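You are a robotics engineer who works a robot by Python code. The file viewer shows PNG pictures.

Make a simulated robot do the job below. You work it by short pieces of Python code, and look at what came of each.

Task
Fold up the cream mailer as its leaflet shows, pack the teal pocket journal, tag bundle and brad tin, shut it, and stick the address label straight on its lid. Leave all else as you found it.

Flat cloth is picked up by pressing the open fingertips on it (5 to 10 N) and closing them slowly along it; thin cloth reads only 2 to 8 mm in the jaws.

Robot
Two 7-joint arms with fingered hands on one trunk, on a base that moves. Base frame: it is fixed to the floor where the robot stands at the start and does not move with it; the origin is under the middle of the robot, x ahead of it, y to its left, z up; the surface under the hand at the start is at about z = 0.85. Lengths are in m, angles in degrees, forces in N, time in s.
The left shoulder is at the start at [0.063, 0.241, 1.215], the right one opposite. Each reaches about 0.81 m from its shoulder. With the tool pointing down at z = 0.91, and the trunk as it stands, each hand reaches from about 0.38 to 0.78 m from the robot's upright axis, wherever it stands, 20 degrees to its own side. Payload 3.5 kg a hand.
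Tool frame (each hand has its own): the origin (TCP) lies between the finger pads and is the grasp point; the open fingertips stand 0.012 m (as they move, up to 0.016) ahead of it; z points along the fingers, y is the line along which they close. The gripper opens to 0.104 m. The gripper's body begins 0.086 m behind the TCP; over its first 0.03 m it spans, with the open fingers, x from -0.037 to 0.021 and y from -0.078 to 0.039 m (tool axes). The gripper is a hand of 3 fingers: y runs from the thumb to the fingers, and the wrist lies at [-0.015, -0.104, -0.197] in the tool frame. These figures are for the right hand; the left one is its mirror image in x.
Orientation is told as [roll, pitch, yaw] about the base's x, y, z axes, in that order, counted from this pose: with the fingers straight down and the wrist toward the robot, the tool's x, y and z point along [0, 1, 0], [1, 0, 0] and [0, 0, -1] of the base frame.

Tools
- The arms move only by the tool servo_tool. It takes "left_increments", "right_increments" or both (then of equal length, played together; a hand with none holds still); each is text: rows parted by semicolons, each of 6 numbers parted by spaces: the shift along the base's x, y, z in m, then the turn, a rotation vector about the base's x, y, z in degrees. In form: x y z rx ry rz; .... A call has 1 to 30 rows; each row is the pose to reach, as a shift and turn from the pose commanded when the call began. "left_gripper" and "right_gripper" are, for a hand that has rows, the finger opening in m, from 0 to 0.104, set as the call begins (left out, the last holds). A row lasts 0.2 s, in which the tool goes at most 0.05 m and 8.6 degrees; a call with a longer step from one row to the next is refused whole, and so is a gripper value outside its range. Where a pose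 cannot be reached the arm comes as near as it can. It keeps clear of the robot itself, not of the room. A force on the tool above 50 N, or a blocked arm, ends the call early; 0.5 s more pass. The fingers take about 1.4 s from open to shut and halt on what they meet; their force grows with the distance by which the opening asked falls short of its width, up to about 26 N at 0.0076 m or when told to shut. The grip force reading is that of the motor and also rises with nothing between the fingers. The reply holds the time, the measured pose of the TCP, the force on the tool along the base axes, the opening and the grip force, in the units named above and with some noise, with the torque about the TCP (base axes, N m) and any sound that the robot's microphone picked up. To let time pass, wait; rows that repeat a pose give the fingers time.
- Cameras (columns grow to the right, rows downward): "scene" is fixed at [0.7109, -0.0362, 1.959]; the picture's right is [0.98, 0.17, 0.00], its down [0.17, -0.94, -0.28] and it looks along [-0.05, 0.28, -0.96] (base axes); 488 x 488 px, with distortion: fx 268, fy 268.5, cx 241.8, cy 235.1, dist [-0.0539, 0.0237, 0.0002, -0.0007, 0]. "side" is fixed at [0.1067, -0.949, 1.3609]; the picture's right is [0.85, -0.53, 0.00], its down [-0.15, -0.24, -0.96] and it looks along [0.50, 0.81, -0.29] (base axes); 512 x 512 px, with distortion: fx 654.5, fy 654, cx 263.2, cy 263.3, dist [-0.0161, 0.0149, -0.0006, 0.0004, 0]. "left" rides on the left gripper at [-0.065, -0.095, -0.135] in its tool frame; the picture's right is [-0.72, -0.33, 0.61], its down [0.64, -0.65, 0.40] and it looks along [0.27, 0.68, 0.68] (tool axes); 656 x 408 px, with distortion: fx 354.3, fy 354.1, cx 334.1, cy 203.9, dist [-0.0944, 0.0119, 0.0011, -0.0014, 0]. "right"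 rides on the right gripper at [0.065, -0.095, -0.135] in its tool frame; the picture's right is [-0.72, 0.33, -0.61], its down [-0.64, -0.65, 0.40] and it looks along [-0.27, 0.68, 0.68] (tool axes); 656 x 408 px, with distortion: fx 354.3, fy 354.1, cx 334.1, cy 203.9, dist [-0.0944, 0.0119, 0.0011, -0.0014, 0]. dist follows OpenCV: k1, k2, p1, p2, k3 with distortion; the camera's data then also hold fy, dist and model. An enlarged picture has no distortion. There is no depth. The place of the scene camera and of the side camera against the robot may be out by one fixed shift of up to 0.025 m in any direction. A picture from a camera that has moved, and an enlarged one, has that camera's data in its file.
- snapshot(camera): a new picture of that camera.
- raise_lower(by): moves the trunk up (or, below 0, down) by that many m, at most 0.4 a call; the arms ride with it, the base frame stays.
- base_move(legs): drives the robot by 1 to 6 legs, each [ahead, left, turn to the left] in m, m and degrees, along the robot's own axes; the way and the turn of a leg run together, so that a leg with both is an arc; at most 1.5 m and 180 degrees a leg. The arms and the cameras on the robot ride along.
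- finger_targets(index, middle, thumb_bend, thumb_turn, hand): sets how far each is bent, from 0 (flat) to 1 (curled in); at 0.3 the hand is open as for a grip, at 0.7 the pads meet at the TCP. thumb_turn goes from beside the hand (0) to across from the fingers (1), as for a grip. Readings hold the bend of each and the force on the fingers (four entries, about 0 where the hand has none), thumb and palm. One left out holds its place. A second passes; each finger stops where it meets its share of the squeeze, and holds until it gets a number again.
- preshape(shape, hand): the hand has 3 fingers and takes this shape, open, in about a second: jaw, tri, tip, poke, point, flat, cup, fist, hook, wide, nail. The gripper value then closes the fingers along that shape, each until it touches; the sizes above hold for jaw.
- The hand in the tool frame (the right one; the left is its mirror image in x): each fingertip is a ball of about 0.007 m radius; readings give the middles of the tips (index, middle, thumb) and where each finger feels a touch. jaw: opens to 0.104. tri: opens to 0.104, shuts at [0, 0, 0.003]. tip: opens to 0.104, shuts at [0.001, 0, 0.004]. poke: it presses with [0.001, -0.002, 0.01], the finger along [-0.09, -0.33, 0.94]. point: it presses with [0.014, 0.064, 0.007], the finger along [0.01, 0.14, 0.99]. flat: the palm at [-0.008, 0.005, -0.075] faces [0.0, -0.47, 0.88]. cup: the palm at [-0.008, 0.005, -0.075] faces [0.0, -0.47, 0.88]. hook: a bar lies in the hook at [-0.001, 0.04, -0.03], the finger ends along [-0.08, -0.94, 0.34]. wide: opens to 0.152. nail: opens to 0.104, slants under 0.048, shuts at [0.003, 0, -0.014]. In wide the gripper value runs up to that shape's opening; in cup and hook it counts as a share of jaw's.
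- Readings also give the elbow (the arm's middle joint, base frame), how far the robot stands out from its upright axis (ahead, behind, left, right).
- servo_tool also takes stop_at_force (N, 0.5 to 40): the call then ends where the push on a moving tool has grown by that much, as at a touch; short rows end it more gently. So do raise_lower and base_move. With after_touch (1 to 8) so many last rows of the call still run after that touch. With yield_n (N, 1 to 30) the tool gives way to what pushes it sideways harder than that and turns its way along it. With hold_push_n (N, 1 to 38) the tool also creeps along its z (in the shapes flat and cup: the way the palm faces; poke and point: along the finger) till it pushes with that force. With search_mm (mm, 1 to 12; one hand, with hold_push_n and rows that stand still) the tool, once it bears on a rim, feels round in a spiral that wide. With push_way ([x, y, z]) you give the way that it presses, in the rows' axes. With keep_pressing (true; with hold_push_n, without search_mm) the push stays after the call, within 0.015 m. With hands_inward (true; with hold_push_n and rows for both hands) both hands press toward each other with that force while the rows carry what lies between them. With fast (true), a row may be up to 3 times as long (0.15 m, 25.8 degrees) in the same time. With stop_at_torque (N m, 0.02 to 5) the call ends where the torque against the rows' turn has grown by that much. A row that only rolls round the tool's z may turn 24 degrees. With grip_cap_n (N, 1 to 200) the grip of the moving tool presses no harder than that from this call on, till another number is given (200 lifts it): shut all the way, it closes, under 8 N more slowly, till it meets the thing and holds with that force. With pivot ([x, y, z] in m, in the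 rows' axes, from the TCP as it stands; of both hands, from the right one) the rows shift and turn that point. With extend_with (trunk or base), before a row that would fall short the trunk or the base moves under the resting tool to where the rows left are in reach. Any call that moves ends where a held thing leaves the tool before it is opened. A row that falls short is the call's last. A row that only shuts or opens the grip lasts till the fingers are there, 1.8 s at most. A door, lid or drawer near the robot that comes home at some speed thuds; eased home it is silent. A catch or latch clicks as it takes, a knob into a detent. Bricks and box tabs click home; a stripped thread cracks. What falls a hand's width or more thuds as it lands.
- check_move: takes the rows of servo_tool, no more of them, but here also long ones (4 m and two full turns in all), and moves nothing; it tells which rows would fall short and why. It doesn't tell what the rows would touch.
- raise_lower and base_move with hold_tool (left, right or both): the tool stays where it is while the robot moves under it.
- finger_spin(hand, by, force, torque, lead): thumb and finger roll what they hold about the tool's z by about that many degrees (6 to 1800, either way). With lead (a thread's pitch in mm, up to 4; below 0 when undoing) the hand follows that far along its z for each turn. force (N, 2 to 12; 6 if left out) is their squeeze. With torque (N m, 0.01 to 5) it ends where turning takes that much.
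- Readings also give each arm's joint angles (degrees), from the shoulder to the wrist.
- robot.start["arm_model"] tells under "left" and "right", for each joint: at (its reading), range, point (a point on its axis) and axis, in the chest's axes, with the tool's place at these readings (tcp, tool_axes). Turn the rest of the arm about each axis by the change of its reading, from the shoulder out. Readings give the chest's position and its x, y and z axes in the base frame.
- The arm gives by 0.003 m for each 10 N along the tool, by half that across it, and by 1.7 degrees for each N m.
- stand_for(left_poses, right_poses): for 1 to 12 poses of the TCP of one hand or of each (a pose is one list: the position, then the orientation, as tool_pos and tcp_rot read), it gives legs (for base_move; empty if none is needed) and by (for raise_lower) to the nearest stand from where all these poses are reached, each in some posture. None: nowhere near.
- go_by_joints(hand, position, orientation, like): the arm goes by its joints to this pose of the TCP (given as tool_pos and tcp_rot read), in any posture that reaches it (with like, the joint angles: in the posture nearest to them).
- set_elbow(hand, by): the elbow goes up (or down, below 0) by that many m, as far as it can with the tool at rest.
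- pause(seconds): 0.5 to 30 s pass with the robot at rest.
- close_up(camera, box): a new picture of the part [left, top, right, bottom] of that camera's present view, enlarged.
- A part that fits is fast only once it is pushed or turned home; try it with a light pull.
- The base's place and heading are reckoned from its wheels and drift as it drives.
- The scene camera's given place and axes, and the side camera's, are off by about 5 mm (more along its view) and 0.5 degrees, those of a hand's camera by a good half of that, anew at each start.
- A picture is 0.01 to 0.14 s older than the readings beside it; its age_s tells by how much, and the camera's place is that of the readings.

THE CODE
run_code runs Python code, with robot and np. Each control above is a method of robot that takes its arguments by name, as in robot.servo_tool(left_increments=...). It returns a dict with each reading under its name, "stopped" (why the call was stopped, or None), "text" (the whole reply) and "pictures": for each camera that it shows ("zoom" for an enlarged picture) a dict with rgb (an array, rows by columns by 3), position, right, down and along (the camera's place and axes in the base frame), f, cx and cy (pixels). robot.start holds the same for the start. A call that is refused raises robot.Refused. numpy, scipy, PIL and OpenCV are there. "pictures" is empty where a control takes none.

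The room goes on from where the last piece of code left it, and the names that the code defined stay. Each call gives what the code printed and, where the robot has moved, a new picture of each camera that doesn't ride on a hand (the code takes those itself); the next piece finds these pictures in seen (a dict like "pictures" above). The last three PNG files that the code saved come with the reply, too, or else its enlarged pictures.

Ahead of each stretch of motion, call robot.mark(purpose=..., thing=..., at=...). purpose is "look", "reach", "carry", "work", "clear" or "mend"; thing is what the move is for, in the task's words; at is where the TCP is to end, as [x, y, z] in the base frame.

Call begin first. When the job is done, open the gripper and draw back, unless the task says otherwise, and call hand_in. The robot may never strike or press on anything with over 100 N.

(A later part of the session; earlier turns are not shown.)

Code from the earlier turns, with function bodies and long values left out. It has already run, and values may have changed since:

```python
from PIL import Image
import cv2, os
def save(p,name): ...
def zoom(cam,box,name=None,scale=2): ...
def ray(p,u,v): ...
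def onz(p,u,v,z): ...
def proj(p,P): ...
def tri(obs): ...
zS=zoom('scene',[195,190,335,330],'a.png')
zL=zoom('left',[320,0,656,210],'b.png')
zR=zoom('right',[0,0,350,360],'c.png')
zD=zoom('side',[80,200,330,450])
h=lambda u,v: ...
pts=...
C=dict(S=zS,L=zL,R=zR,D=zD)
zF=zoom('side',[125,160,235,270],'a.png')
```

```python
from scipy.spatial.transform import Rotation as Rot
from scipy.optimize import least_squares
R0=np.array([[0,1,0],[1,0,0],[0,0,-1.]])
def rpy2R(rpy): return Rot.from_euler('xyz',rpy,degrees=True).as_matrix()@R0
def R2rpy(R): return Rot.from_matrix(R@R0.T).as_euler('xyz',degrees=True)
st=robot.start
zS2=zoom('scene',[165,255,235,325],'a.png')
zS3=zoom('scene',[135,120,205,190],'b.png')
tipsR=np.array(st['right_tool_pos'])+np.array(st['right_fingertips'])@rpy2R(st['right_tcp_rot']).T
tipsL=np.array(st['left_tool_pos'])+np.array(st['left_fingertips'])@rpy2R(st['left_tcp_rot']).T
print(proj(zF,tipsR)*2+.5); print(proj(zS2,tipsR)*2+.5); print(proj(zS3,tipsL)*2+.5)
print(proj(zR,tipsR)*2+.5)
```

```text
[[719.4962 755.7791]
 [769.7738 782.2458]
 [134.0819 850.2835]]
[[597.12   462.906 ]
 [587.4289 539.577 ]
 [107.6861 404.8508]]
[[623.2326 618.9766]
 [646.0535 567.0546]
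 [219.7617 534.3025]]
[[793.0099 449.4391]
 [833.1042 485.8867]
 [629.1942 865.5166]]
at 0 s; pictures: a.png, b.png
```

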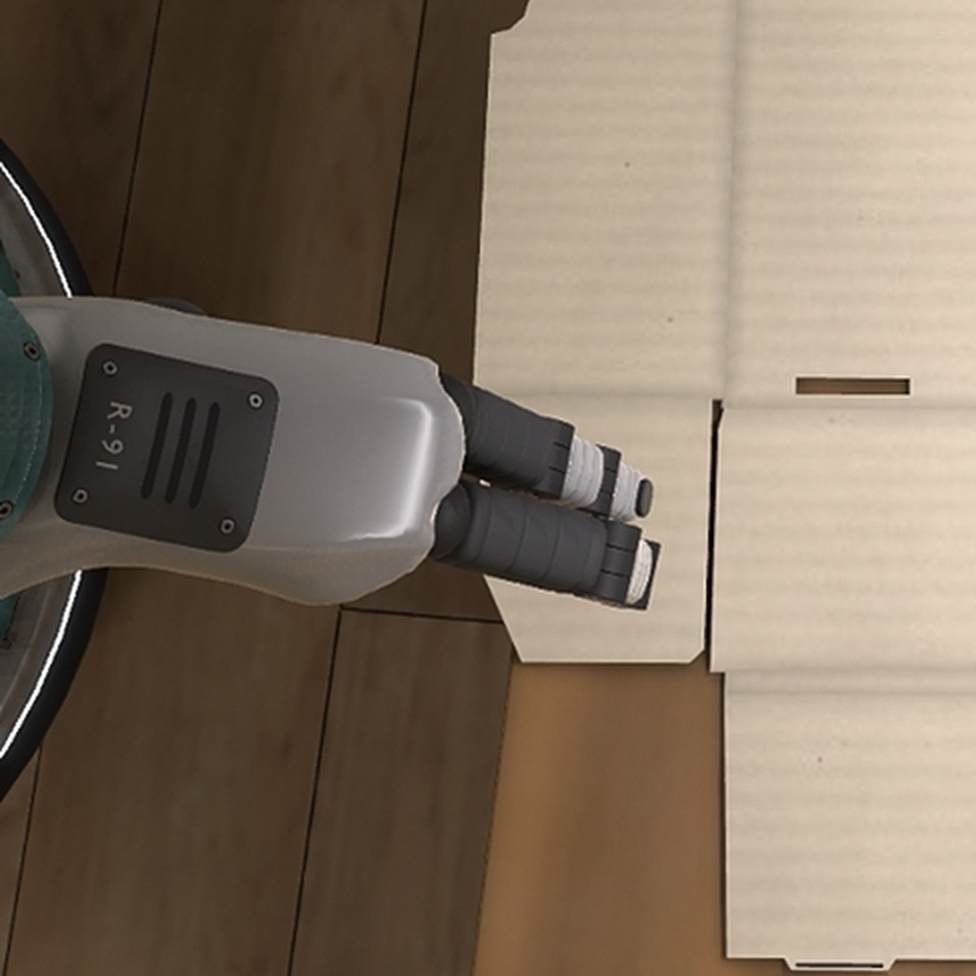

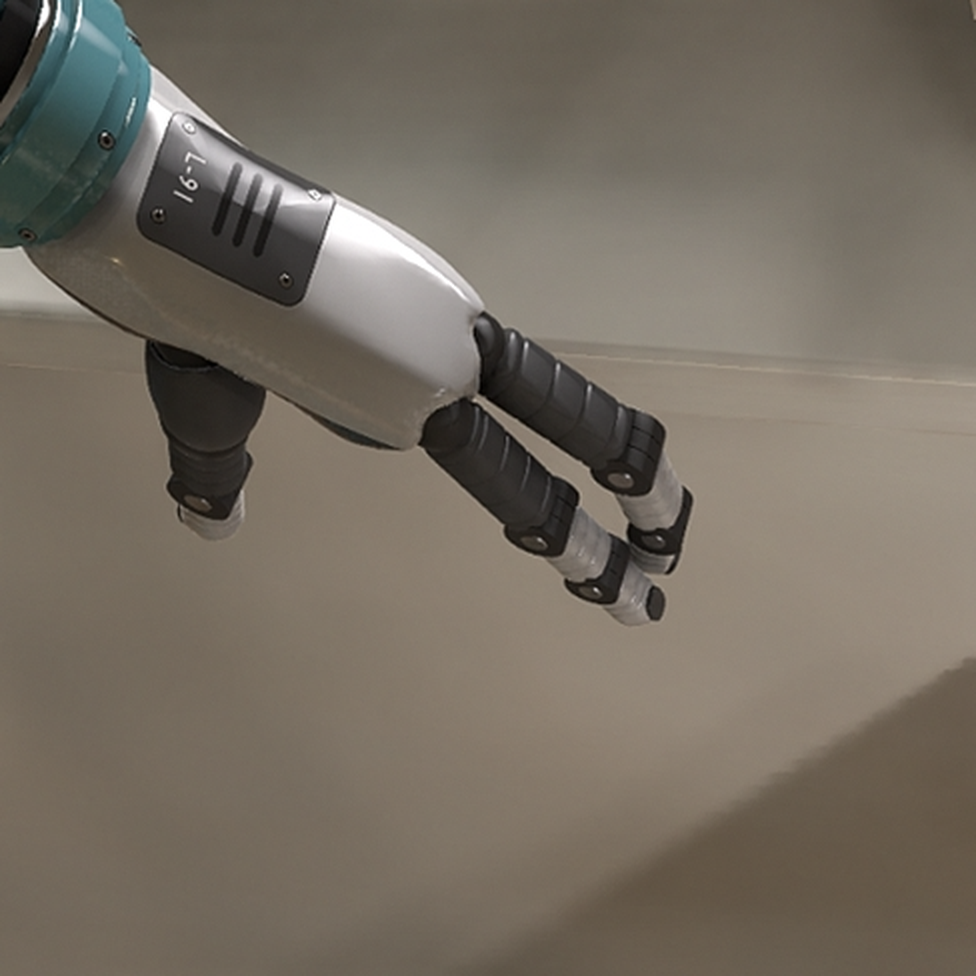

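```python
def corr(p,c):
    q=dict(p); Rm=Rot.from_rotvec(c[3:6]).as_matrix()
    q['position']=np.array(p['position'])+c[:3]
    for k in('right','down','along'): q[k]=Rm@np.array(p[k])
    return q
names=list(pts)
known=[('S',zS2,(625,495),tipsR[0]),('S',zS3,(638,603),tipsL[0]),('S',zS3,(655,552),tipsL[1]),('S',zS3,(211,510),tipsL[2]),
('D',zF,(755,703),tipsR[0]),('D',zF,(806,727),tipsR[1]),('D',zF,(176,792),tipsR[2]),
('R',zR,(796,448),tipsR[0]),('R',zR,(835,485),tipsR[1])]
def res(x):
    cc={c:x[6*i:6*i+6].copy() for i,c in enumerate('SDLR')}; sh=x[24:27]; z0=x[27]; X=x[28:].reshape(-1,2)
    r=[]
    for c in 'SD': r+=list(cc[c][:3]/0.005)+list(cc[c][3:]/np.radians(.4)); cc[c][:3]+=sh
    for c in 'LR': r+=list(cc[c][:3]/0.0025)+list(cc[c][3:]/np.radians(.25))
    r+=list(sh/0.012)+[(z0-.853)/.003]
    for i,k in enumerate(names):
        for c,uv in pts[k].items():
            r+=list((proj(corr(C[c],cc[c]),[*X[i],z0])[0]-h(*uv))/0.7)
    for c,p,uv,P in known:
        r+=list((proj(corr(p,cc[c]),P)[0]-h(*uv))/2.5)
    return np.array(r)
x0=np.r_[np.zeros(27),.853,np.concatenate([onz(zS,*h(*pts[k]['S']),.853)[:2] for k in names])]
s=least_squares(res,x0,x_scale=.003);x=s.x
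print(s.cost,x[:24].reshape(4,6),x[24:28]);X=dict(zip(names,x[28:].reshape(-1,2)));print(X)
CC={'scene':x[0:6].copy(),'side':x[6:12].copy()}
for c in CC: CC[c][:3]+=x[24:27]
# hand cams: correction in tool frame
HC={}
for nm,i in(('left',2),('right',3)):
    Rt=rpy2R(st[nm+'_tcp_rot']); HC[nm]=np.r_[Rt.T@x[6*i:6*i+3],Rt.T@x[6*i+3:6*i+6]]
O=(X['P1']+X['P2']+X['P3']+X['P4'])/4
d=(X['Li_f']+X['Li_b']-X['Ri_f']-X['Ri_b']); yaw=np.degrees(np.arctan2(-d[0],d[1])); print(O,yaw)
```

```text
24.18562899350254 [[-0.0054  0.004  -0.0059  0.0011 -0.0056 -0.0002]
 [ 0.0038 -0.0036  0.003   0.002  -0.0051  0.0036]
 [-0.0043  0.0001  0.0037  0.0022  0.0002 -0.0037]
 [-0.0006  0.0017  0.0001  0.0006 -0.0003 -0.007 ]] [-0.0091  0.0024 -0.0167  0.8517]
{'P1': array([0.5416, 0.3041]), 'P2': array([0.7017, 0.3315]), 'P3': array([0.741 , 0.0972]), 'P4': array([0.5809, 0.07  ]), 'Li_f': array([0.5232, 0.4552]), 'Li_b': array([0.668 , 0.4806]), 'Ri_f': array([ 0.6143, -0.0791]), 'Ri_b': array([ 0.7584, -0.0545]), 'n2': array([0.4932, 0.1646]), 'lw': array([0.7757, 0.336 ]), 'rw': array([0.8121, 0.1168])}
[0.6413 0.2007] 9.633212225079813
at 0 s; pictures: none, as the robot has not moved
```

```python
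from PIL import ImageDraw
def Z(cam,box,rd=None):
    r=robot.close_up(camera=cam,box=[int(b) for b in box]); p=r['pictures']['zoom']
    return fix(cam,p)
def fix(cam,p):
    if cam in CC: return corr(p,CC[cam])
    # hand camera: rebuild tool axes from camera axes
    sg=1 if cam=='right' else -1
    Ct=np.array([[-0.72,0.33*sg,-0.61*sg],[-0.64*sg,-0.65,0.40],[-0.27*sg,0.68,0.68]]).T
    Cb=np.array([p['right'],p['down'],p['along']]).T
    Rt=Cb@np.linalg.inv(Ct)
    return corr(p,np.r_[Rt@HC[cam][:3],Rt@HC[cam][3:]])
class Fr:
    def __init__(s,o,yaw): s.o=np.array([o[0],o[1],0.]);s.yaw=yaw;s.R=Rot.from_euler('z',yaw,degrees=True).as_matrix()
    def w(s,p): return s.o+np.array(p,float)@s.R.T
    def l(s,P): return (np.array(P,float)-s.o)@s.R
M=Fr(O,yaw)
def topview(p,F,z,ur,vr,res=0.0006,name='a.png',grid=0.05):
    us=np.arange(ur[0],ur[1],res);vs=np.arange(vr[1],vr[0],-res)
    U,V=np.meshgrid(us,vs);P=F.w(np.stack([U.ravel(),V.ravel(),np.full(U.size,z)],1))
    q=proj(p,P).astype(np.float32)
    im=cv2.remap(np.asarray(p['rgb']).astype(np.uint8),q[:,0].reshape(U.shape),q[:,1].reshape(U.shape),cv2.INTER_CUBIC)
    im=Image.fromarray(im);d=ImageDraw.Draw(im,'RGBA')
    for u in np.arange(np.ceil(ur[0]/grid)*grid,ur[1],grid):
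        X_=(u-ur[0])/res;d.line([X_,0,X_,im.height],fill=(0,0,255,70));d.text((X_+2,2),'%d'%round(u*1000),fill=(0,255,255))
    for v in np.arange(np.ceil(vr[0]/grid)*grid,vr[1],grid):
        Y=(vr[1]-v)/res;d.line([0,Y,im.width,Y],fill=(0,0,255,70));d.text((2,Y+2),'%d'%round(v*1000),fill=(0,255,255))
    im.save(name)
zSc=corr(zS,CC['scene'])
for k,uv in dict(P1=(163,263),P2=(425,264),P3=(428,653),P4=(149,651),fwL=(48,264),fwR=(27,648),earFL_tip1=(80,151),earFL_tip2=(158,151),earFL3=(59,188),sideL_f=(167,149),sideL_b=(421,150),Li_f=(180,37),Li_b=(411,37),tabL=(228,32),slotL1=(199,266),slotL2=(252,273),slotL3=(335,267),slotL4=(388,274),earBL1=(431,153),earBL2=(509,153),earBL3=(529,190),earBL4=(534,264),bwtop=(542,266),lidL=(545,280),lidLf=(793,280),wingL1=(644,182),wingL2=(738,182),wingL3=(779,279),tuckL=(797,287),tuckL2=(906,322),tuckR2=(929,598),lidRf=(818,640),sideR_f=(146,786),sideR_b=(429,787),dbl=(280,797),Ri_f=(153,929),Ri_b=(417,929),tabR=(360,937),wingR1=(673,751),wingR2=(774,751)).items():
    print(k,(M.l(onz(zSc,*h(*uv),.852))[:2]*1000).round(1))
p=Z('scene',[180,140,380,340]); topview(p,M,.849,(-.2,.55),(-.35,.5),res=.0008)
```

```text
P1 [-80.5 118.3]
P2 [ 81.2 119. ]
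P3 [  80.8 -118.7]
P4 [ -81.3 -118.7]
fwL [-151.4  117.1]
fwR [-152.1 -117.4]
earFL_tip1 [-135.   191.9]
earFL_tip2 [-86.  192.3]
earFL3 [-147.   167.1]
sideL_f [-80.4 193.7]
sideL_b [ 79.4 194.4]
Li_f [-74.4 270.7]
Li_b [ 73.7 272. ]
tabL [-43.7 274.5]
slotL1 [-58.3 116.5]
slotL2 [-25.5 112.3]
slotL3 [ 25.6 116.6]
slotL4 [ 58.3 112.3]
earBL1 [ 85.7 192.4]
earBL2 [134.8 192.8]
earBL3 [146.7 168.1]
earBL4 [148.6 119.5]
bwtop [153.5 118.2]
lidL [155.1 109.2]
lidLf [308.1 110.4]
wingL1 [218.9 174.1]
wingL2 [277.9 174.6]
wingL3 [299.5 111. ]
tuckL [310.3 105.9]
tuckL2 [375.7  83.9]
tuckR2 [375.1 -84.8]
lidRf [ 308.2 -109.7]
sideR_f [ -80.4 -194.7]
sideR_b [  80.6 -194.2]
dbl [  -4.1 -200.3]
Ri_f [ -73.9 -271.9]
Ri_b [  73.1 -271. ]
tabR [  41.4 -275.4]
wingR1 [ 220.6 -173.3]
wingR2 [ 278.5 -173. ]
at 0 s; pictures: a.png
```

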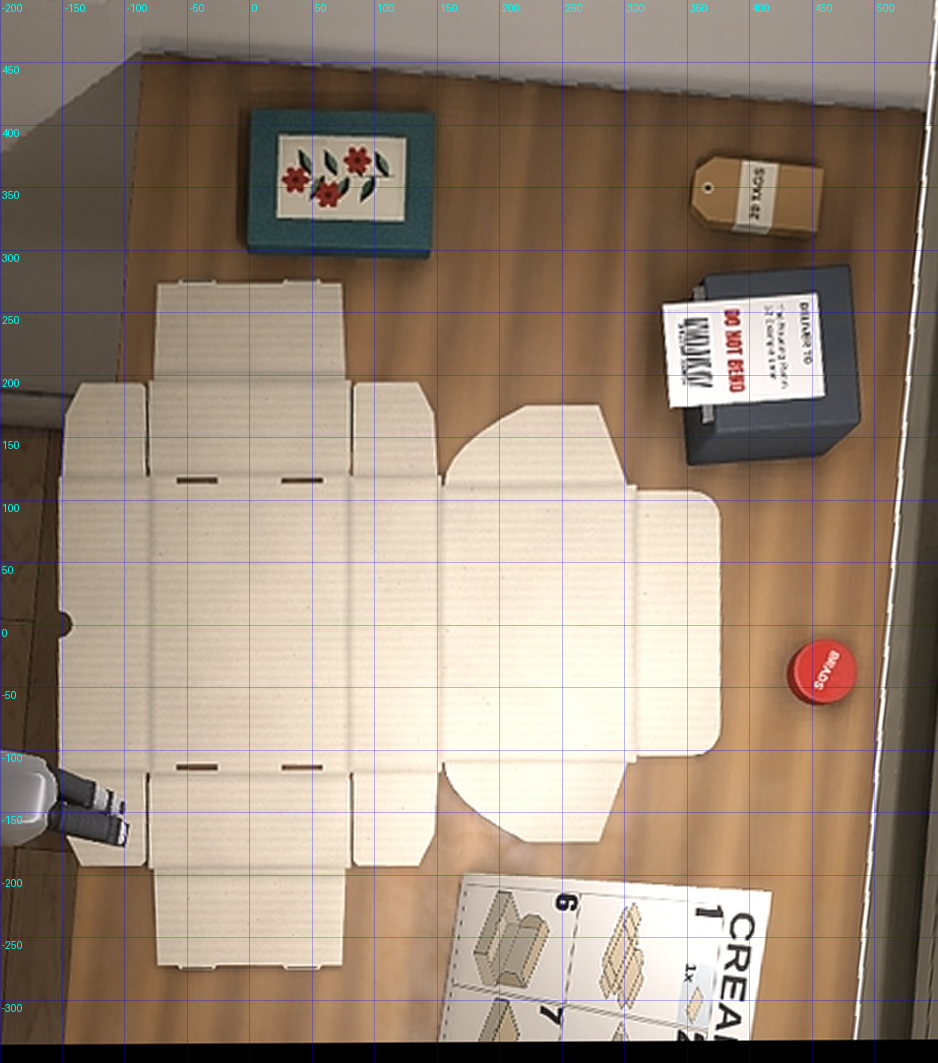

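```python
def ZS(cam,box,name,scale=2):
    p=Z(cam,box); im=Image.fromarray(np.asarray(p['rgb']).astype(np.uint8))
    if scale!=1: im=im.resize((int(im.width*scale),int(im.height*scale)),Image.LANCZOS)
    im.save(name); return p
pS=ZS('scene',[0,0,488,488],'a.png'); pD=ZS('side',[0,0,512,512],'b.png'); pL=ZS('left',[0,0,656,408],'c.png')
```

```text
at 0 s; pictures: a.png, b.png, c.png
```

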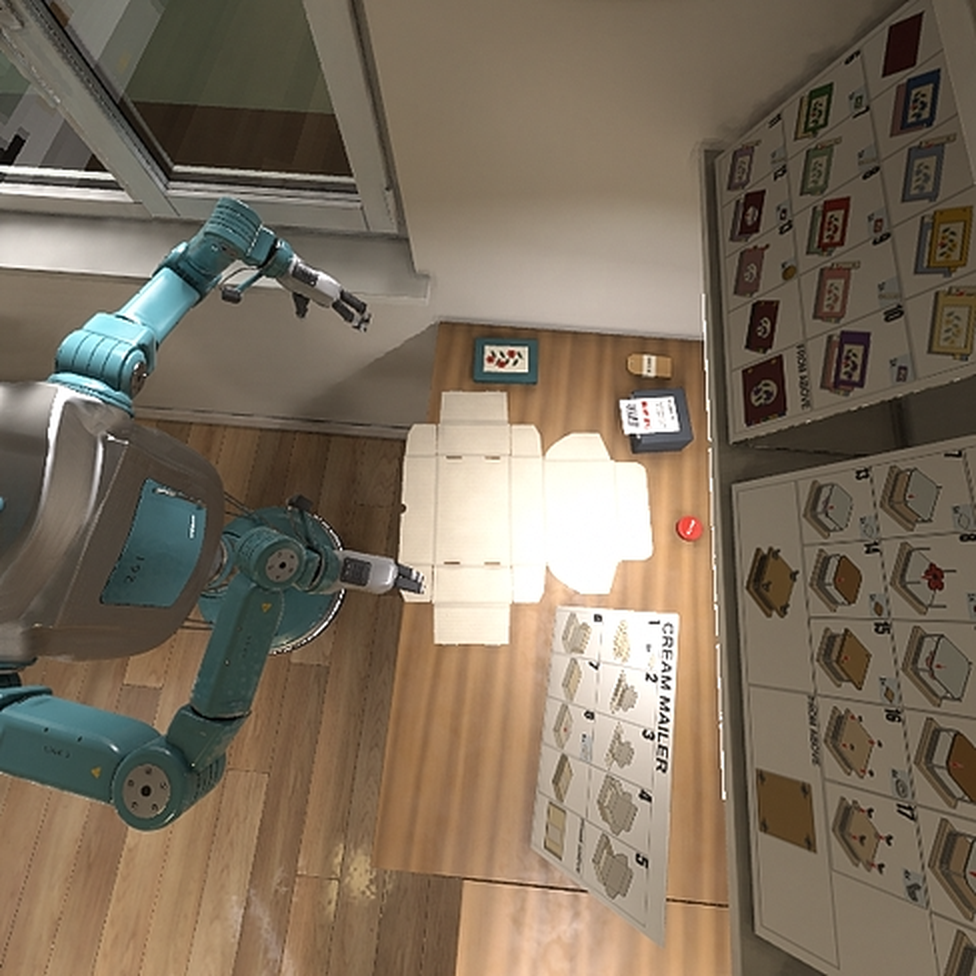

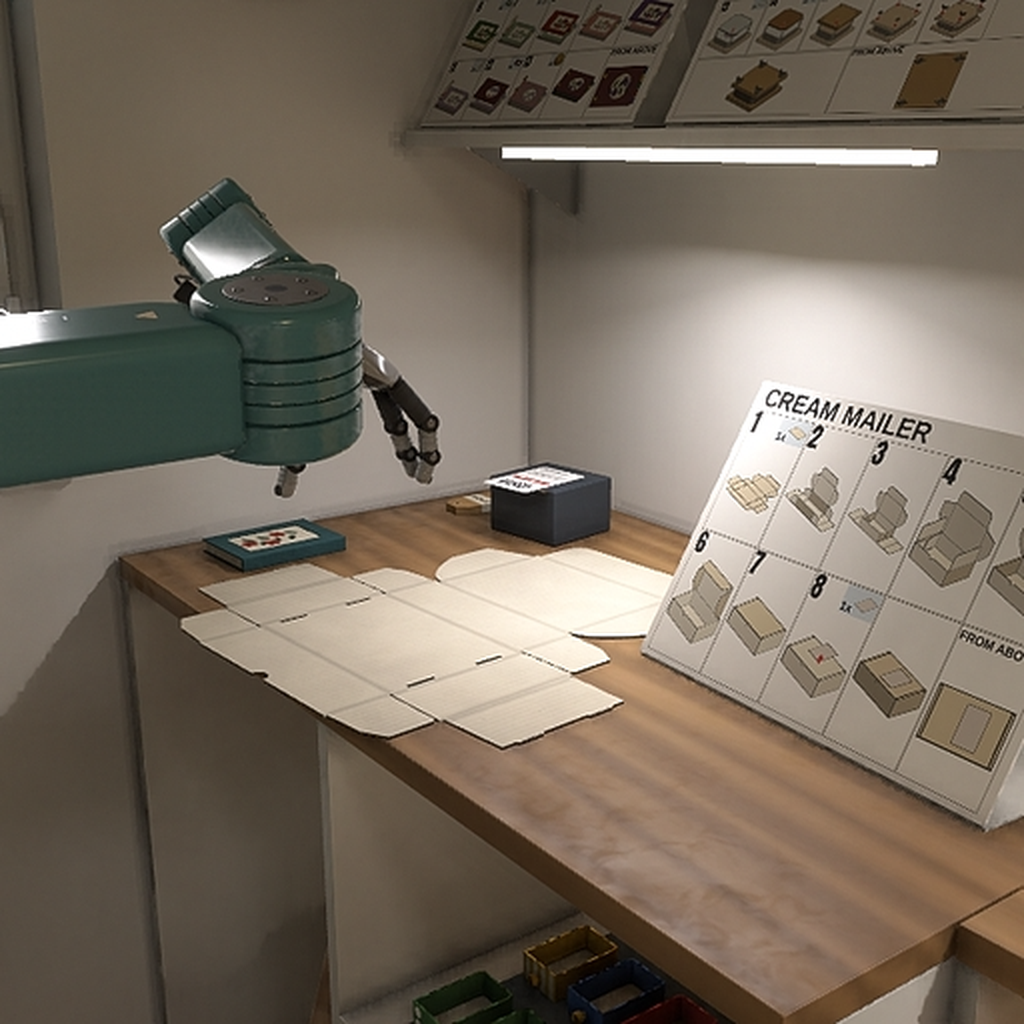

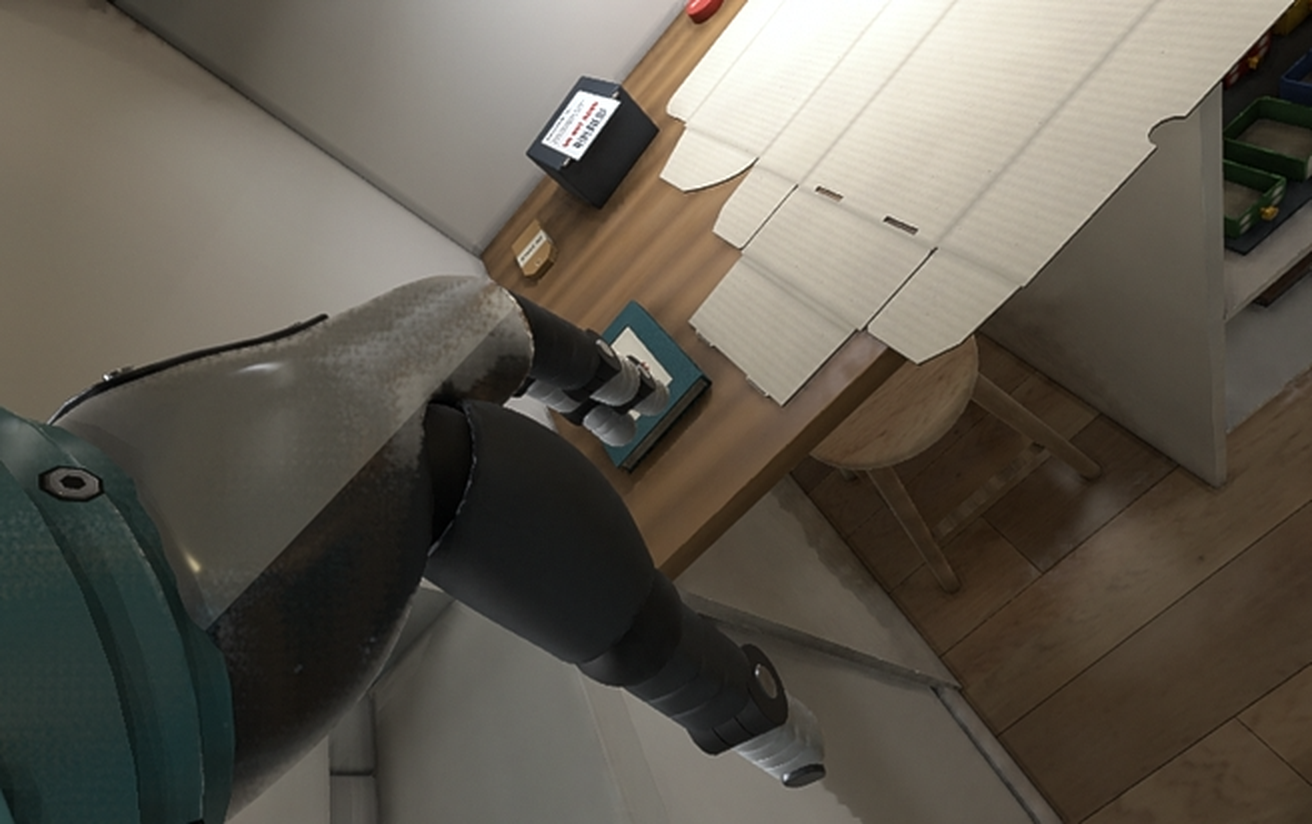

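```python
def T(*obs):
    X_,e=tri([(p,*h(u,v)) for p,u,v in obs]); return X_.round(4),np.round(e,4)
print('table FL',onz(pS,*h(440,322),.849),onz(pD,*h(121,556),.849))
print('table FR',onz(pS,*h(374,867),.849),onz(pD,*h(795,1010),.849))
print('table BL',onz(pL,*h(482,258),.849),onz(pD,*h(531,483),.849))
print('shelf corner',T((pS,703,150),(pD,405,131)))
print('lamp L',T((pS,704,297),(pD,502,150)),'lamp R',T((pS,724,798),(pD,938,152)))
print('leaflet TL',T((pS,679,614),(pD,764,381)),'BL',T((pS,556,606),(pD,642,652)),'BR',T((pS,531,847),(pD,984,822)))
for uv in [(130,410),(400,440)]: print('skirting',onz(pS,*h(*uv),0))
for z in (.9,.95,1.0): print('sill',z,onz(pS,*h(428,297),z),onz(pS,*h(0,267),z),onz(pS,*h(428,275),z))
for uv in [(343,575),(290,652),(300,510),(200,600)]: print('base',onz(pS,*h(*uv),0.25),onz(pS,*h(*uv),0.15))
p1=ZS('scene',[300,165,360,230],'a.png');p2=ZS('side',[215,215,315,285],'b.png');p3=ZS('left',[230,0,380,150],'c.png')
```

```text
table FL [0.4818 0.6351 0.849 ] [0.4826 0.6341 0.849 ]
table FR [ 0.5833 -0.4674  0.849 ] [ 0.5884 -0.4675  0.849 ]
table BL [1.1072 0.6931 0.849 ] [1.1127 0.6799 0.849 ]
shelf corner (array([0.898 , 0.6584, 1.3603]), array([0.0038, 0.0038]))
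lamp L (array([0.9184, 0.4362, 1.3371]), array([0.0005, 0.0005])) lamp R (array([ 0.9785, -0.1603,  1.3355]), array([0.0102, 0.0102]))
leaflet TL (array([0.9927, 0.0391, 1.1147]), array([0., 0.])) BL (array([0.8423, 0.0327, 0.8532]), array([0.0014, 0.0014])) BR (array([ 0.8521, -0.386 ,  0.8592]), array([0., 0.]))
skirting [-0.8278  0.5408  0.    ]
skirting [ 0.2634  0.6056 -0.    ]
sill 0.9 [0.4518 0.6634 0.9   ] [-0.5481  0.5658  0.9   ] [0.4397 0.7218 0.9   ]
sill 0.95 [0.4636 0.63   0.95  ] [-0.4881  0.537   0.95  ] [0.4521 0.6855 0.95  ]
sill 1.0 [0.4754 0.5965 1.    ] [-0.4281  0.5083  1.    ] [0.4645 0.6492 1.    ]
base [0.2402 0.0457 0.25  ] [0.2132 0.0502 0.15  ]
base [ 0.1386 -0.2075  0.25  ] [ 0.1055 -0.2181  0.15  ]
base [0.0482 0.2262 0.25  ] [0.0098 0.2414 0.15  ]
base [-0.1818 -0.1072  0.25  ] [-0.2339 -0.1118  0.15  ]
at 0 s; pictures: a.png, b.png, c.png
```

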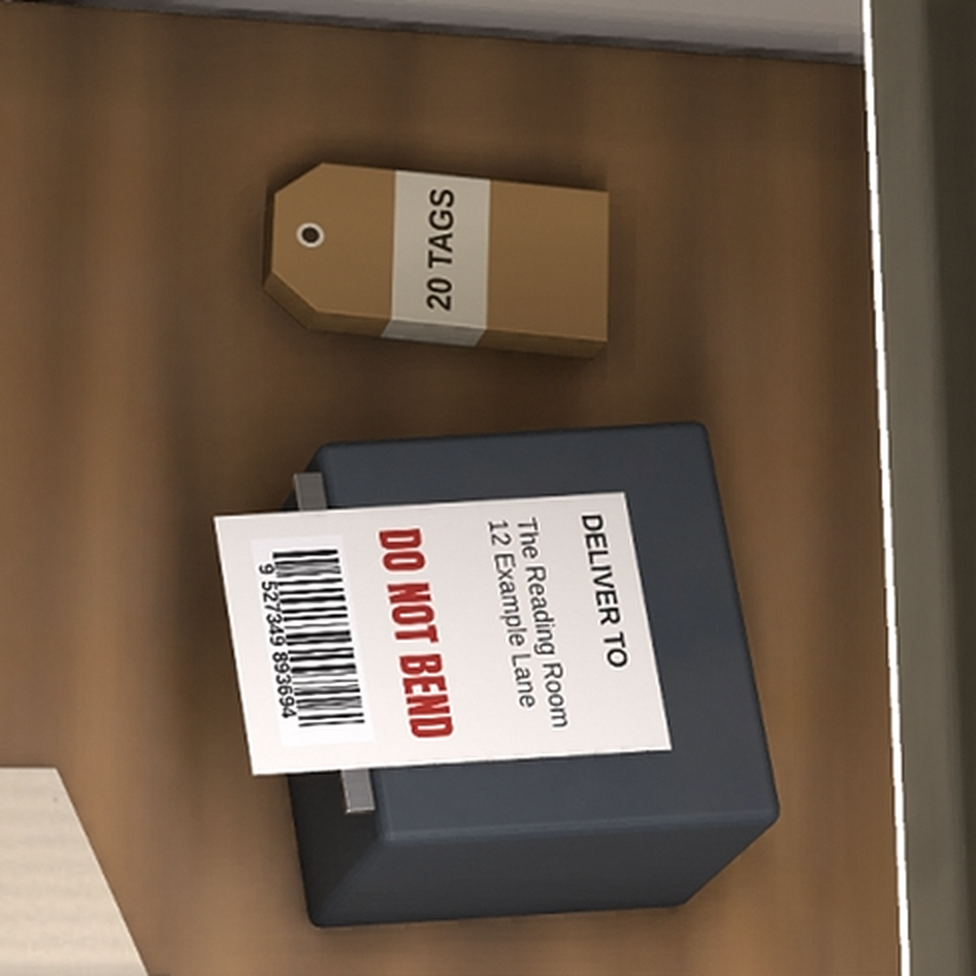

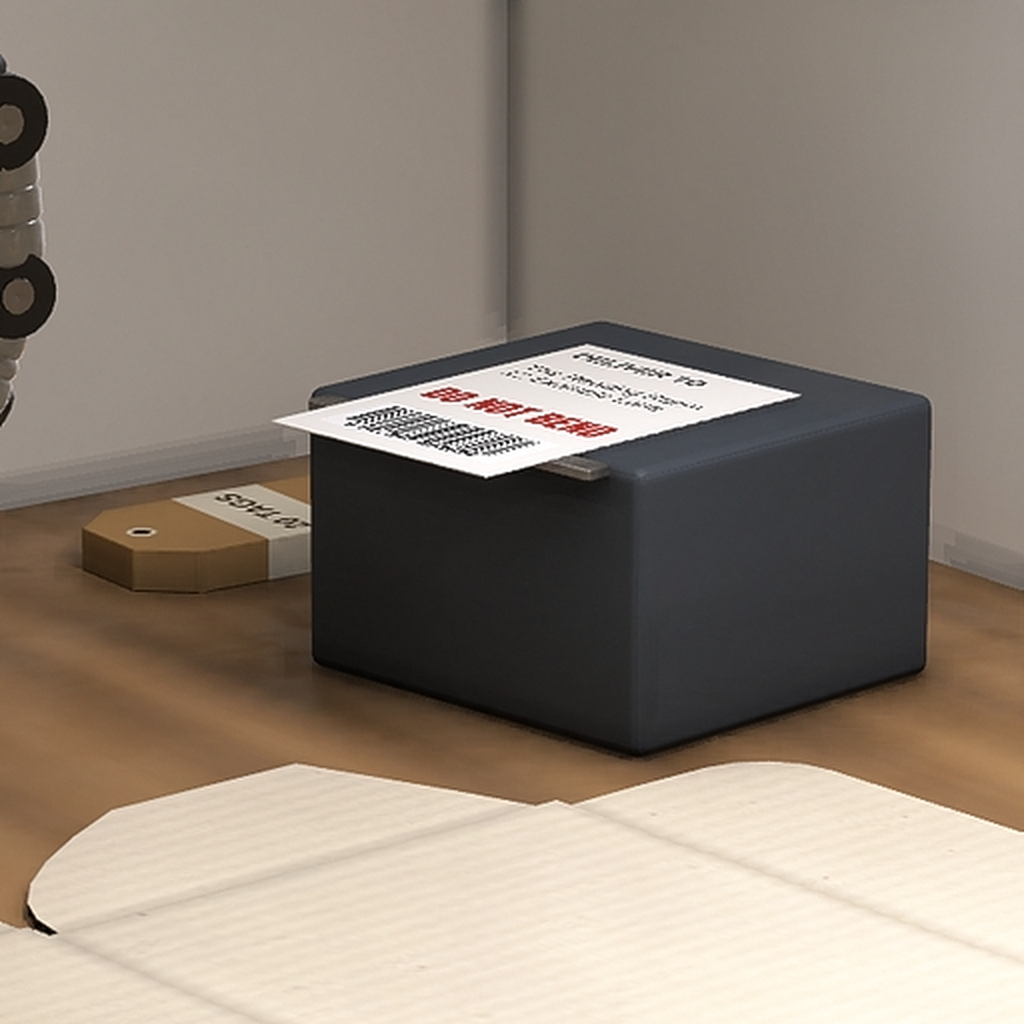

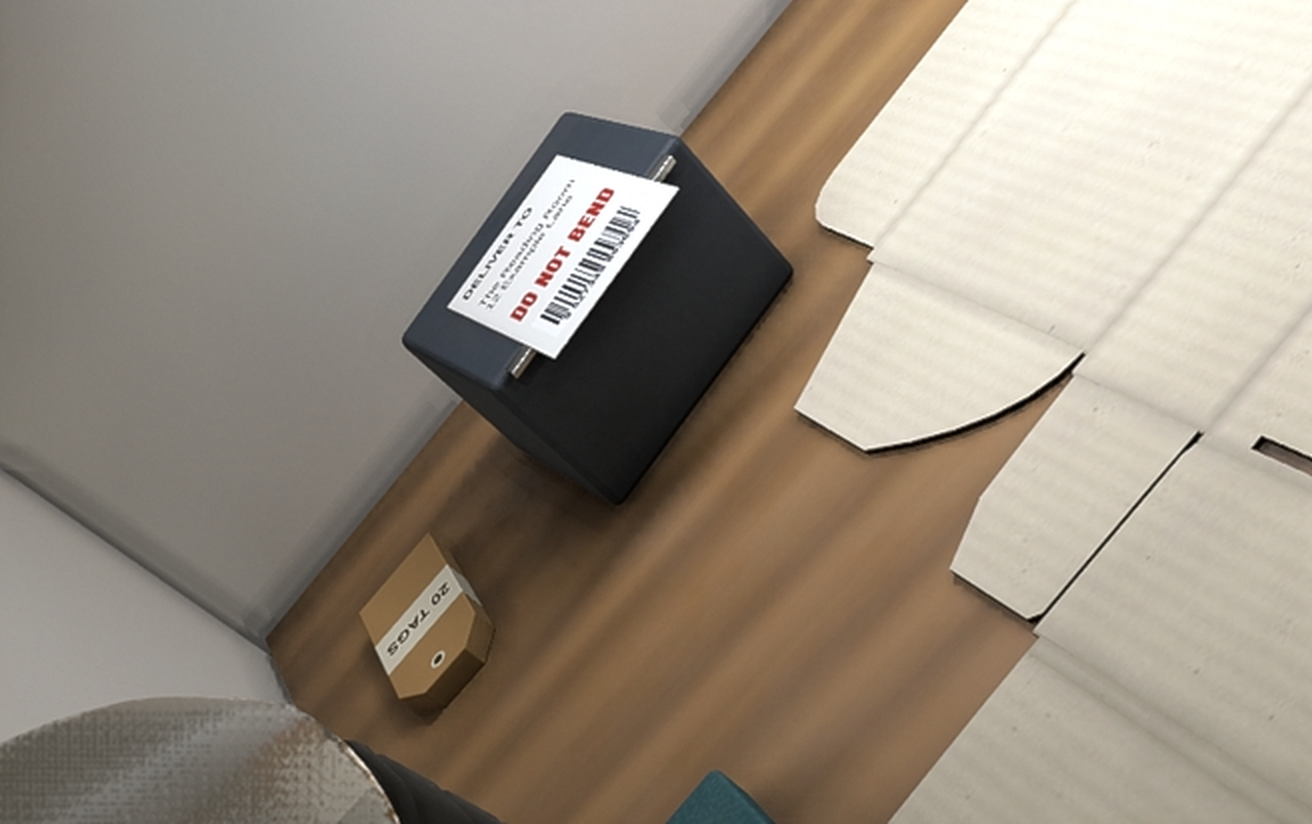

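```python
LB=dict(FL=T((p1,214,517),(p2,273,421),(p3,556,359)),FR=T((p1,253,775),(p2,486,477),(p3,680,187)),BL=T((p1,624,492),(p2,589,344),(p3,447,305)),BR=T((p1,671,749),(p2,801,395),(p3,555,154)))
for k in LB: print(k,LB[k])
print('disp bottom FR',T((p1,314,925),(p2,640,753),(p3,792,272)))
print('tag hole',T((p1,310,235),(p2,142,532),(p3,437,660)))
for uv in [(323,163),(608,191),(607,341),(319,312),(273,193),(271,275)]: print(onz(p1,*h(*uv),.866))
p4=ZS('scene',[225,150,285,210],'a.png');p5=ZS('side',[90,240,190,300],'b.png');p6=ZS('scene',[330,245,370,285],'c.png')
```

```text
FL (array([0.9092, 0.4701, 0.9245]), array([0.0008, 0.0006, 0.0002]))
FR (array([0.927 , 0.3958, 0.925 ]), array([0.0006, 0.0007, 0.0006]))
BL (array([1.0205, 0.497 , 0.9255]), array([0.0009, 0.0011, 0.0009]))
BR (array([1.0384, 0.4235, 0.9256]), array([0.0005, 0.0013, 0.0014]))
disp bottom FR (array([0.9655, 0.3847, 0.8511]), array([0.0004, 0.0005, 0.0008]))
tag hole (array([0.942 , 0.5994, 0.8605]), array([0.0005, 0.0007, 0.0006]))
[0.9419 0.6212 0.866 ]
[1.0274 0.627  0.866 ]
[1.0306 0.577  0.866 ]
[0.9452 0.5714 0.866 ]
[0.928  0.6085 0.866 ]
[0.93   0.5811 0.866 ]
at 0 s; pictures: a.png, b.png, c.png
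```

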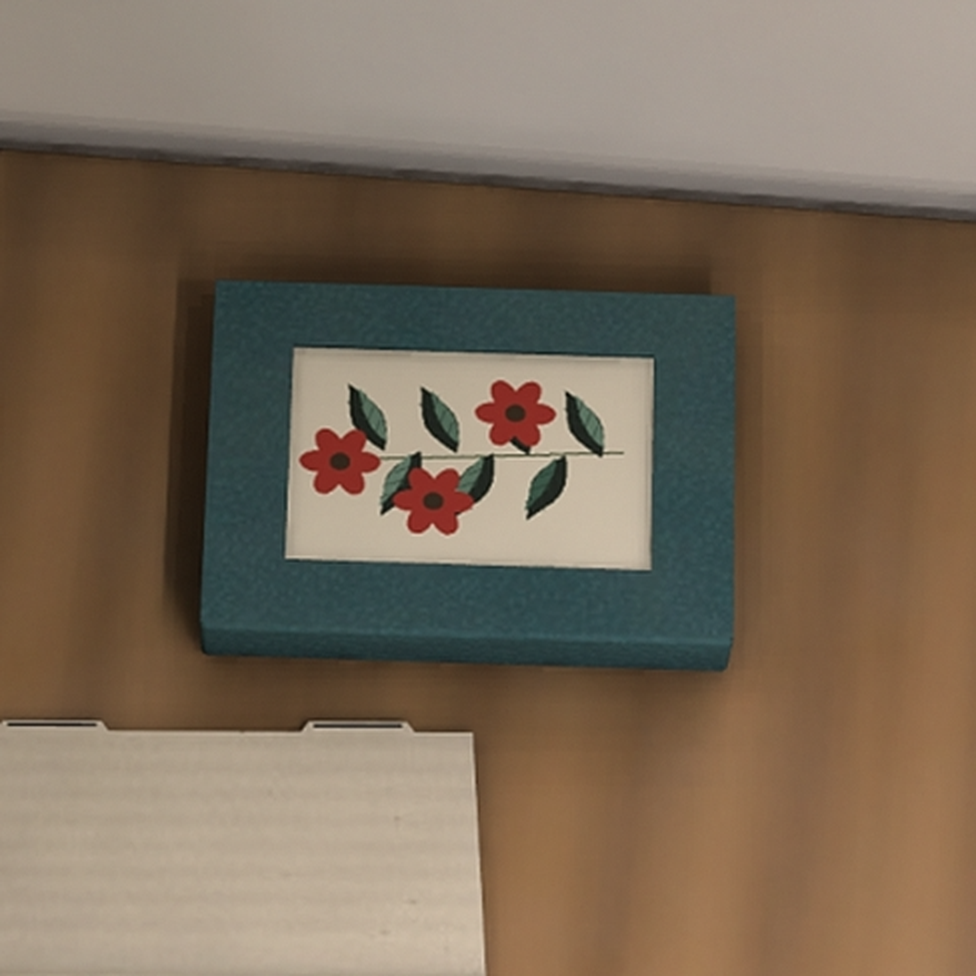

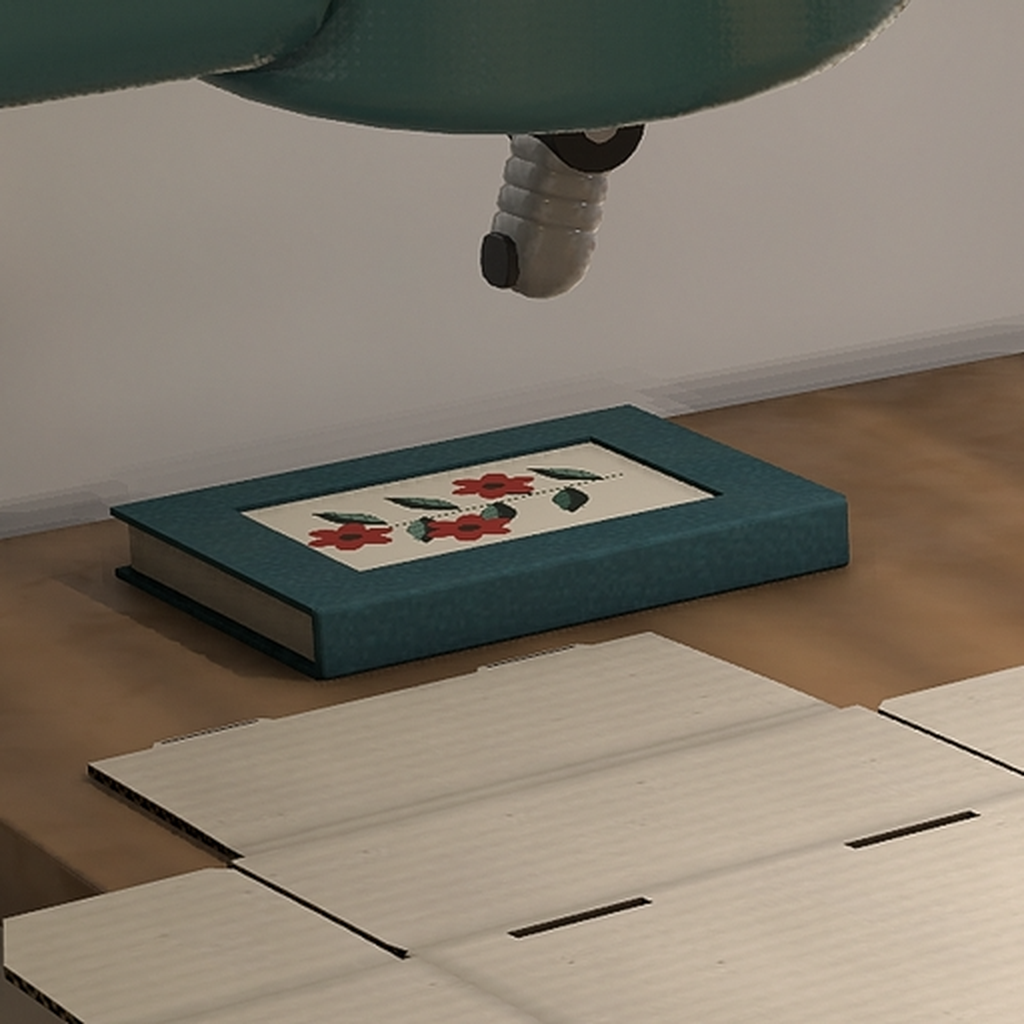

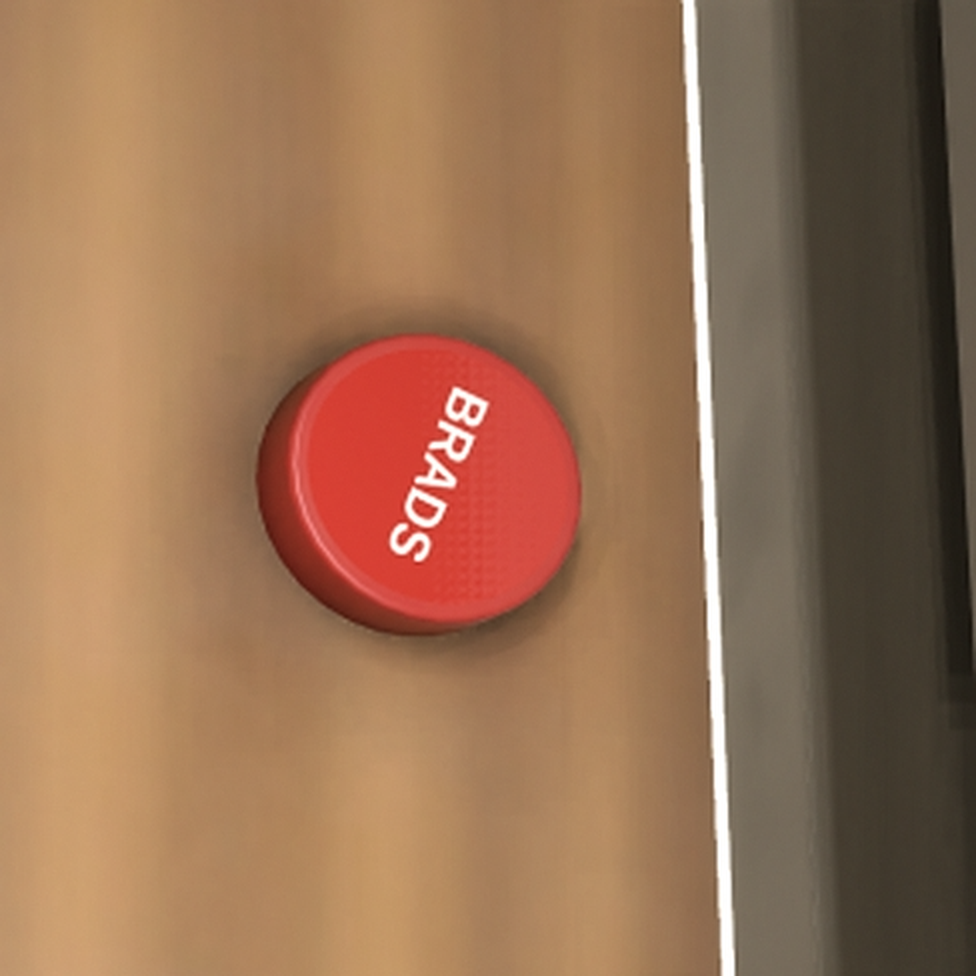

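```python
JN=[T((p4,216,280),(p5,110,510)),T((p4,735,296),(p5,629,404)),T((p4,734,638),(p5,845,494)),T((p4,201,622),(p5,316,609))]
for j in JN: print(j)
print('tin',tri([(p6,*h(436,477)),(fix('right',zR),*h(648,37))]))
print(onz(p6,*h(291,477),.868),onz(p6,*h(581,477),.868))
AM=st['arm_model']
def fk(side,q):
    m=AM[side]; Rm=np.eye(3); t=np.zeros(3); pts_=[];axs=[]
    for i in range(7):
        a=np.array(m['axis'][i]);a=a/np.linalg.norm(a);p=np.array(m['point'][i])
        pts_.append(Rm@p+t);axs.append(Rm@a)
        Ri=Rot.from_rotvec(a*np.radians(q[i]-m['at'][i])).as_matrix()
        t=Rm@(p-Ri@p)+t; Rm=Rm@Ri
    return Rm@np.array(m['tcp'])+t, Rm@np.array(m['tool_axes']).T, np.array(pts_),np.array(axs)
for s_ in('left','right'):
    P,Rt,pp,aa=fk(s_,AM[s_]['at']); print(s_,(pp-P)@Rt,aa@Rt); print(np.linalg.norm(pp[3]-pp[1]),np.linalg.norm(pp[5]-pp[3]))
    print(fk(s_,np.zeros(7)))
```

```text
(array([0.5757, 0.5982, 0.8656]), array([0.0001, 0.0001]))
(array([0.7194, 0.6183, 0.8663]), array([0.0003, 0.0003]))
(array([0.734 , 0.5142, 0.8668]), array([0., 0.]))
(array([0.5905, 0.4933, 0.8666]), array([0.0002, 0.0002]))
tin (array([1.0969, 0.2378, 0.8625]), [np.float64(0.00021847087154203227), np.float64(0.00021847087154207653)])
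[1.0704 0.2323 0.868 ] [1.1192 0.2409 0.868 ]
left [[-0.2888 -0.2663 -0.1361]
 [-0.2218 -0.2663 -0.1361]
 [-0.1451 -0.283  -0.091 ]
 [ 0.0468 -0.3007 -0.0003]
 [ 0.055  -0.2313 -0.0626]
 [ 0.0151 -0.1045 -0.1973]
 [ 0.0151 -0.0713 -0.1533]] [[-1.      0.0009  0.0006]
 [ 0.0011  0.939   0.3437]
 [-0.847   0.1835 -0.4988]
 [-0.27    0.6599  0.7011]
 [ 0.211  -0.6699  0.7117]
 [-0.9768 -0.1709  0.1288]
 [ 0.     -0.6018 -0.7986]]
0.3030043069000835 0.2798940871115358
(array([-0.0154,  0.2254, -0.8005]), array([[ 0.    ,  0.7986, -0.6018],
       [ 1.    , -0.    , -0.0001],
       [-0.0001, -0.6018, -0.7986]]), array([[ 0.02  ,  0.1735,  0.    ],
       [ 0.02  ,  0.2405,  0.    ],
       [ 0.02  ,  0.2405, -0.0905],
       [ 0.0487,  0.2404, -0.3016],
       [ 0.0199,  0.2405, -0.3908],
       [ 0.0199,  0.2405, -0.5801],
       [ 0.02  ,  0.2404, -0.6351]]), array([[ 0.    , -1.    ,  0.    ],
       [ 1.    ,  0.    ,  0.0001],
       [-0.0001,  0.0001,  1.    ],
       [ 0.0001, -1.    ,  0.0001],
       [-0.    ,  0.0001,  1.    ],
       [ 0.    , -1.    ,  0.0001],
       [ 0.    ,  0.0001,  1.    ]]))
right [[-0.1914 -0.468  -0.1352]
 [-0.2584 -0.468  -0.1351]
 [-0.2743 -0.379  -0.137 ]
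 [-0.2833 -0.1663 -0.1465]
 [-0.1999 -0.1271 -0.1633]
 [-0.0151 -0.1044 -0.1973]
 [-0.0151 -0.0713 -0.1534]] [[-1.      0.0003  0.0004]
 [ 0.0004  0.021   0.9998]
 [-0.1748  0.9844 -0.0205]
 [-0.1742 -0.0515 -0.9834]
 [ 0.9765  0.1199 -0.1793]
 [-0.2043  0.7818 -0.5891]
 [-0.      0.6018  0.7986]]
0.30299752474236485 0.2798942300226998
(array([-0.0152, -0.2256, -0.8005]), array([[-0.0001,  0.7987, -0.6018],
       [ 1.    , -0.0001, -0.0001],
       [-0.0001, -0.6018, -0.7987]]), array([[ 0.02  , -0.1735,  0.    ],
       [ 0.02  , -0.2405,  0.    ],
       [ 0.02  , -0.2406, -0.0905],
       [ 0.0488, -0.2405, -0.3016],
       [ 0.0201, -0.2405, -0.3908],
       [ 0.0202, -0.2406, -0.5801],
       [ 0.0202, -0.2406, -0.6351]]), array([[ 0.    , -1.    ,  0.    ],
       [-1.    ,  0.    , -0.0001],
       [ 0.    ,  0.    , -1.    ],
       [ 0.0001, -1.    ,  0.    ],
       [ 0.0001, -0.    , -1.    ],
       [-0.    , -1.    ,  0.0001],
       [ 0.0001, -0.0001, -1.    ]]))
at 0 s; pictures: none, as the robot has not moved
```

```python
Rr=rpy2R(st['right_tcp_rot']);Pr=np.array(st['right_tool_pos'])
zFc=corr(zF,CC['side']); zS2c=corr(zS2,CC['scene']); zS3c=corr(zS3,CC['scene'])
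def onx(p,uv,x):
    o,d=ray(p,*h(*uv));o=(o-Pr)@Rr;d=d@Rr;return o+d*(x-o[0])/d[0]
for n,uv,x_ in [('mTip',(806,727),-.011),('mDIP',(852,640),-.021),('mPIP',(845,485),-.023),('mMCP',(672,295),-.017),('iDIP',(748,626),-.001),('iPIP',(699,499),0),('tIP',(220,672),-.008),('ttip',(176,792),0),('nail',(830,765),-.013),('tnail',(128,818),-.002)]:
    print(n,onx(zFc,uv,x_))
Rl=rpy2R(st['left_tcp_rot']);Pl=np.array(st['left_tool_pos'])
def onxl(p,uv,x):
    o,d=ray(p,*h(*uv));o=(o-Pl)@Rl;d=d@Rl;return o+d*(x-o[0])/d[0]
for n,uv,x_ in [('iDIP',(591,591),-.015),('iPIP',(536,541),-.017),('iMCP',(445,422),-.012),('tIP',(198,503),-.009),('tbase',(205,370),-.005),('flange',(90,175),.015)]:
    print(n,onxl(zS3c,uv,x_))
pa=ZS('scene',[85,85,205,205],'a.png');pb=ZS('scene',[95,235,215,355],'b.png')
```

```text
mTip [-0.011   0.0585  0.0038]
mDIP [-0.021   0.063  -0.0139]
mPIP [-0.023   0.0611 -0.0429]
mMCP [-0.017   0.031  -0.0788]
iDIP [-0.001   0.0522 -0.0137]
iPIP [ 0.      0.0435 -0.038 ]
tIP [-0.008  -0.0522 -0.0197]
ttip [ 0.     -0.0582  0.0026]
nail [-0.013   0.0622  0.011 ]
tnail [-0.002  -0.0679  0.0055]
iDIP [-0.015   0.0523 -0.0149]
iPIP [-0.017   0.044  -0.0389]
iMCP [-0.012   0.0298 -0.0793]
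tIP [-0.009  -0.0549 -0.0169]
tbase [-0.005  -0.0348 -0.0741]
flange [ 0.015  -0.0539 -0.1178]
at 0 s; pictures: a.png, b.png
```

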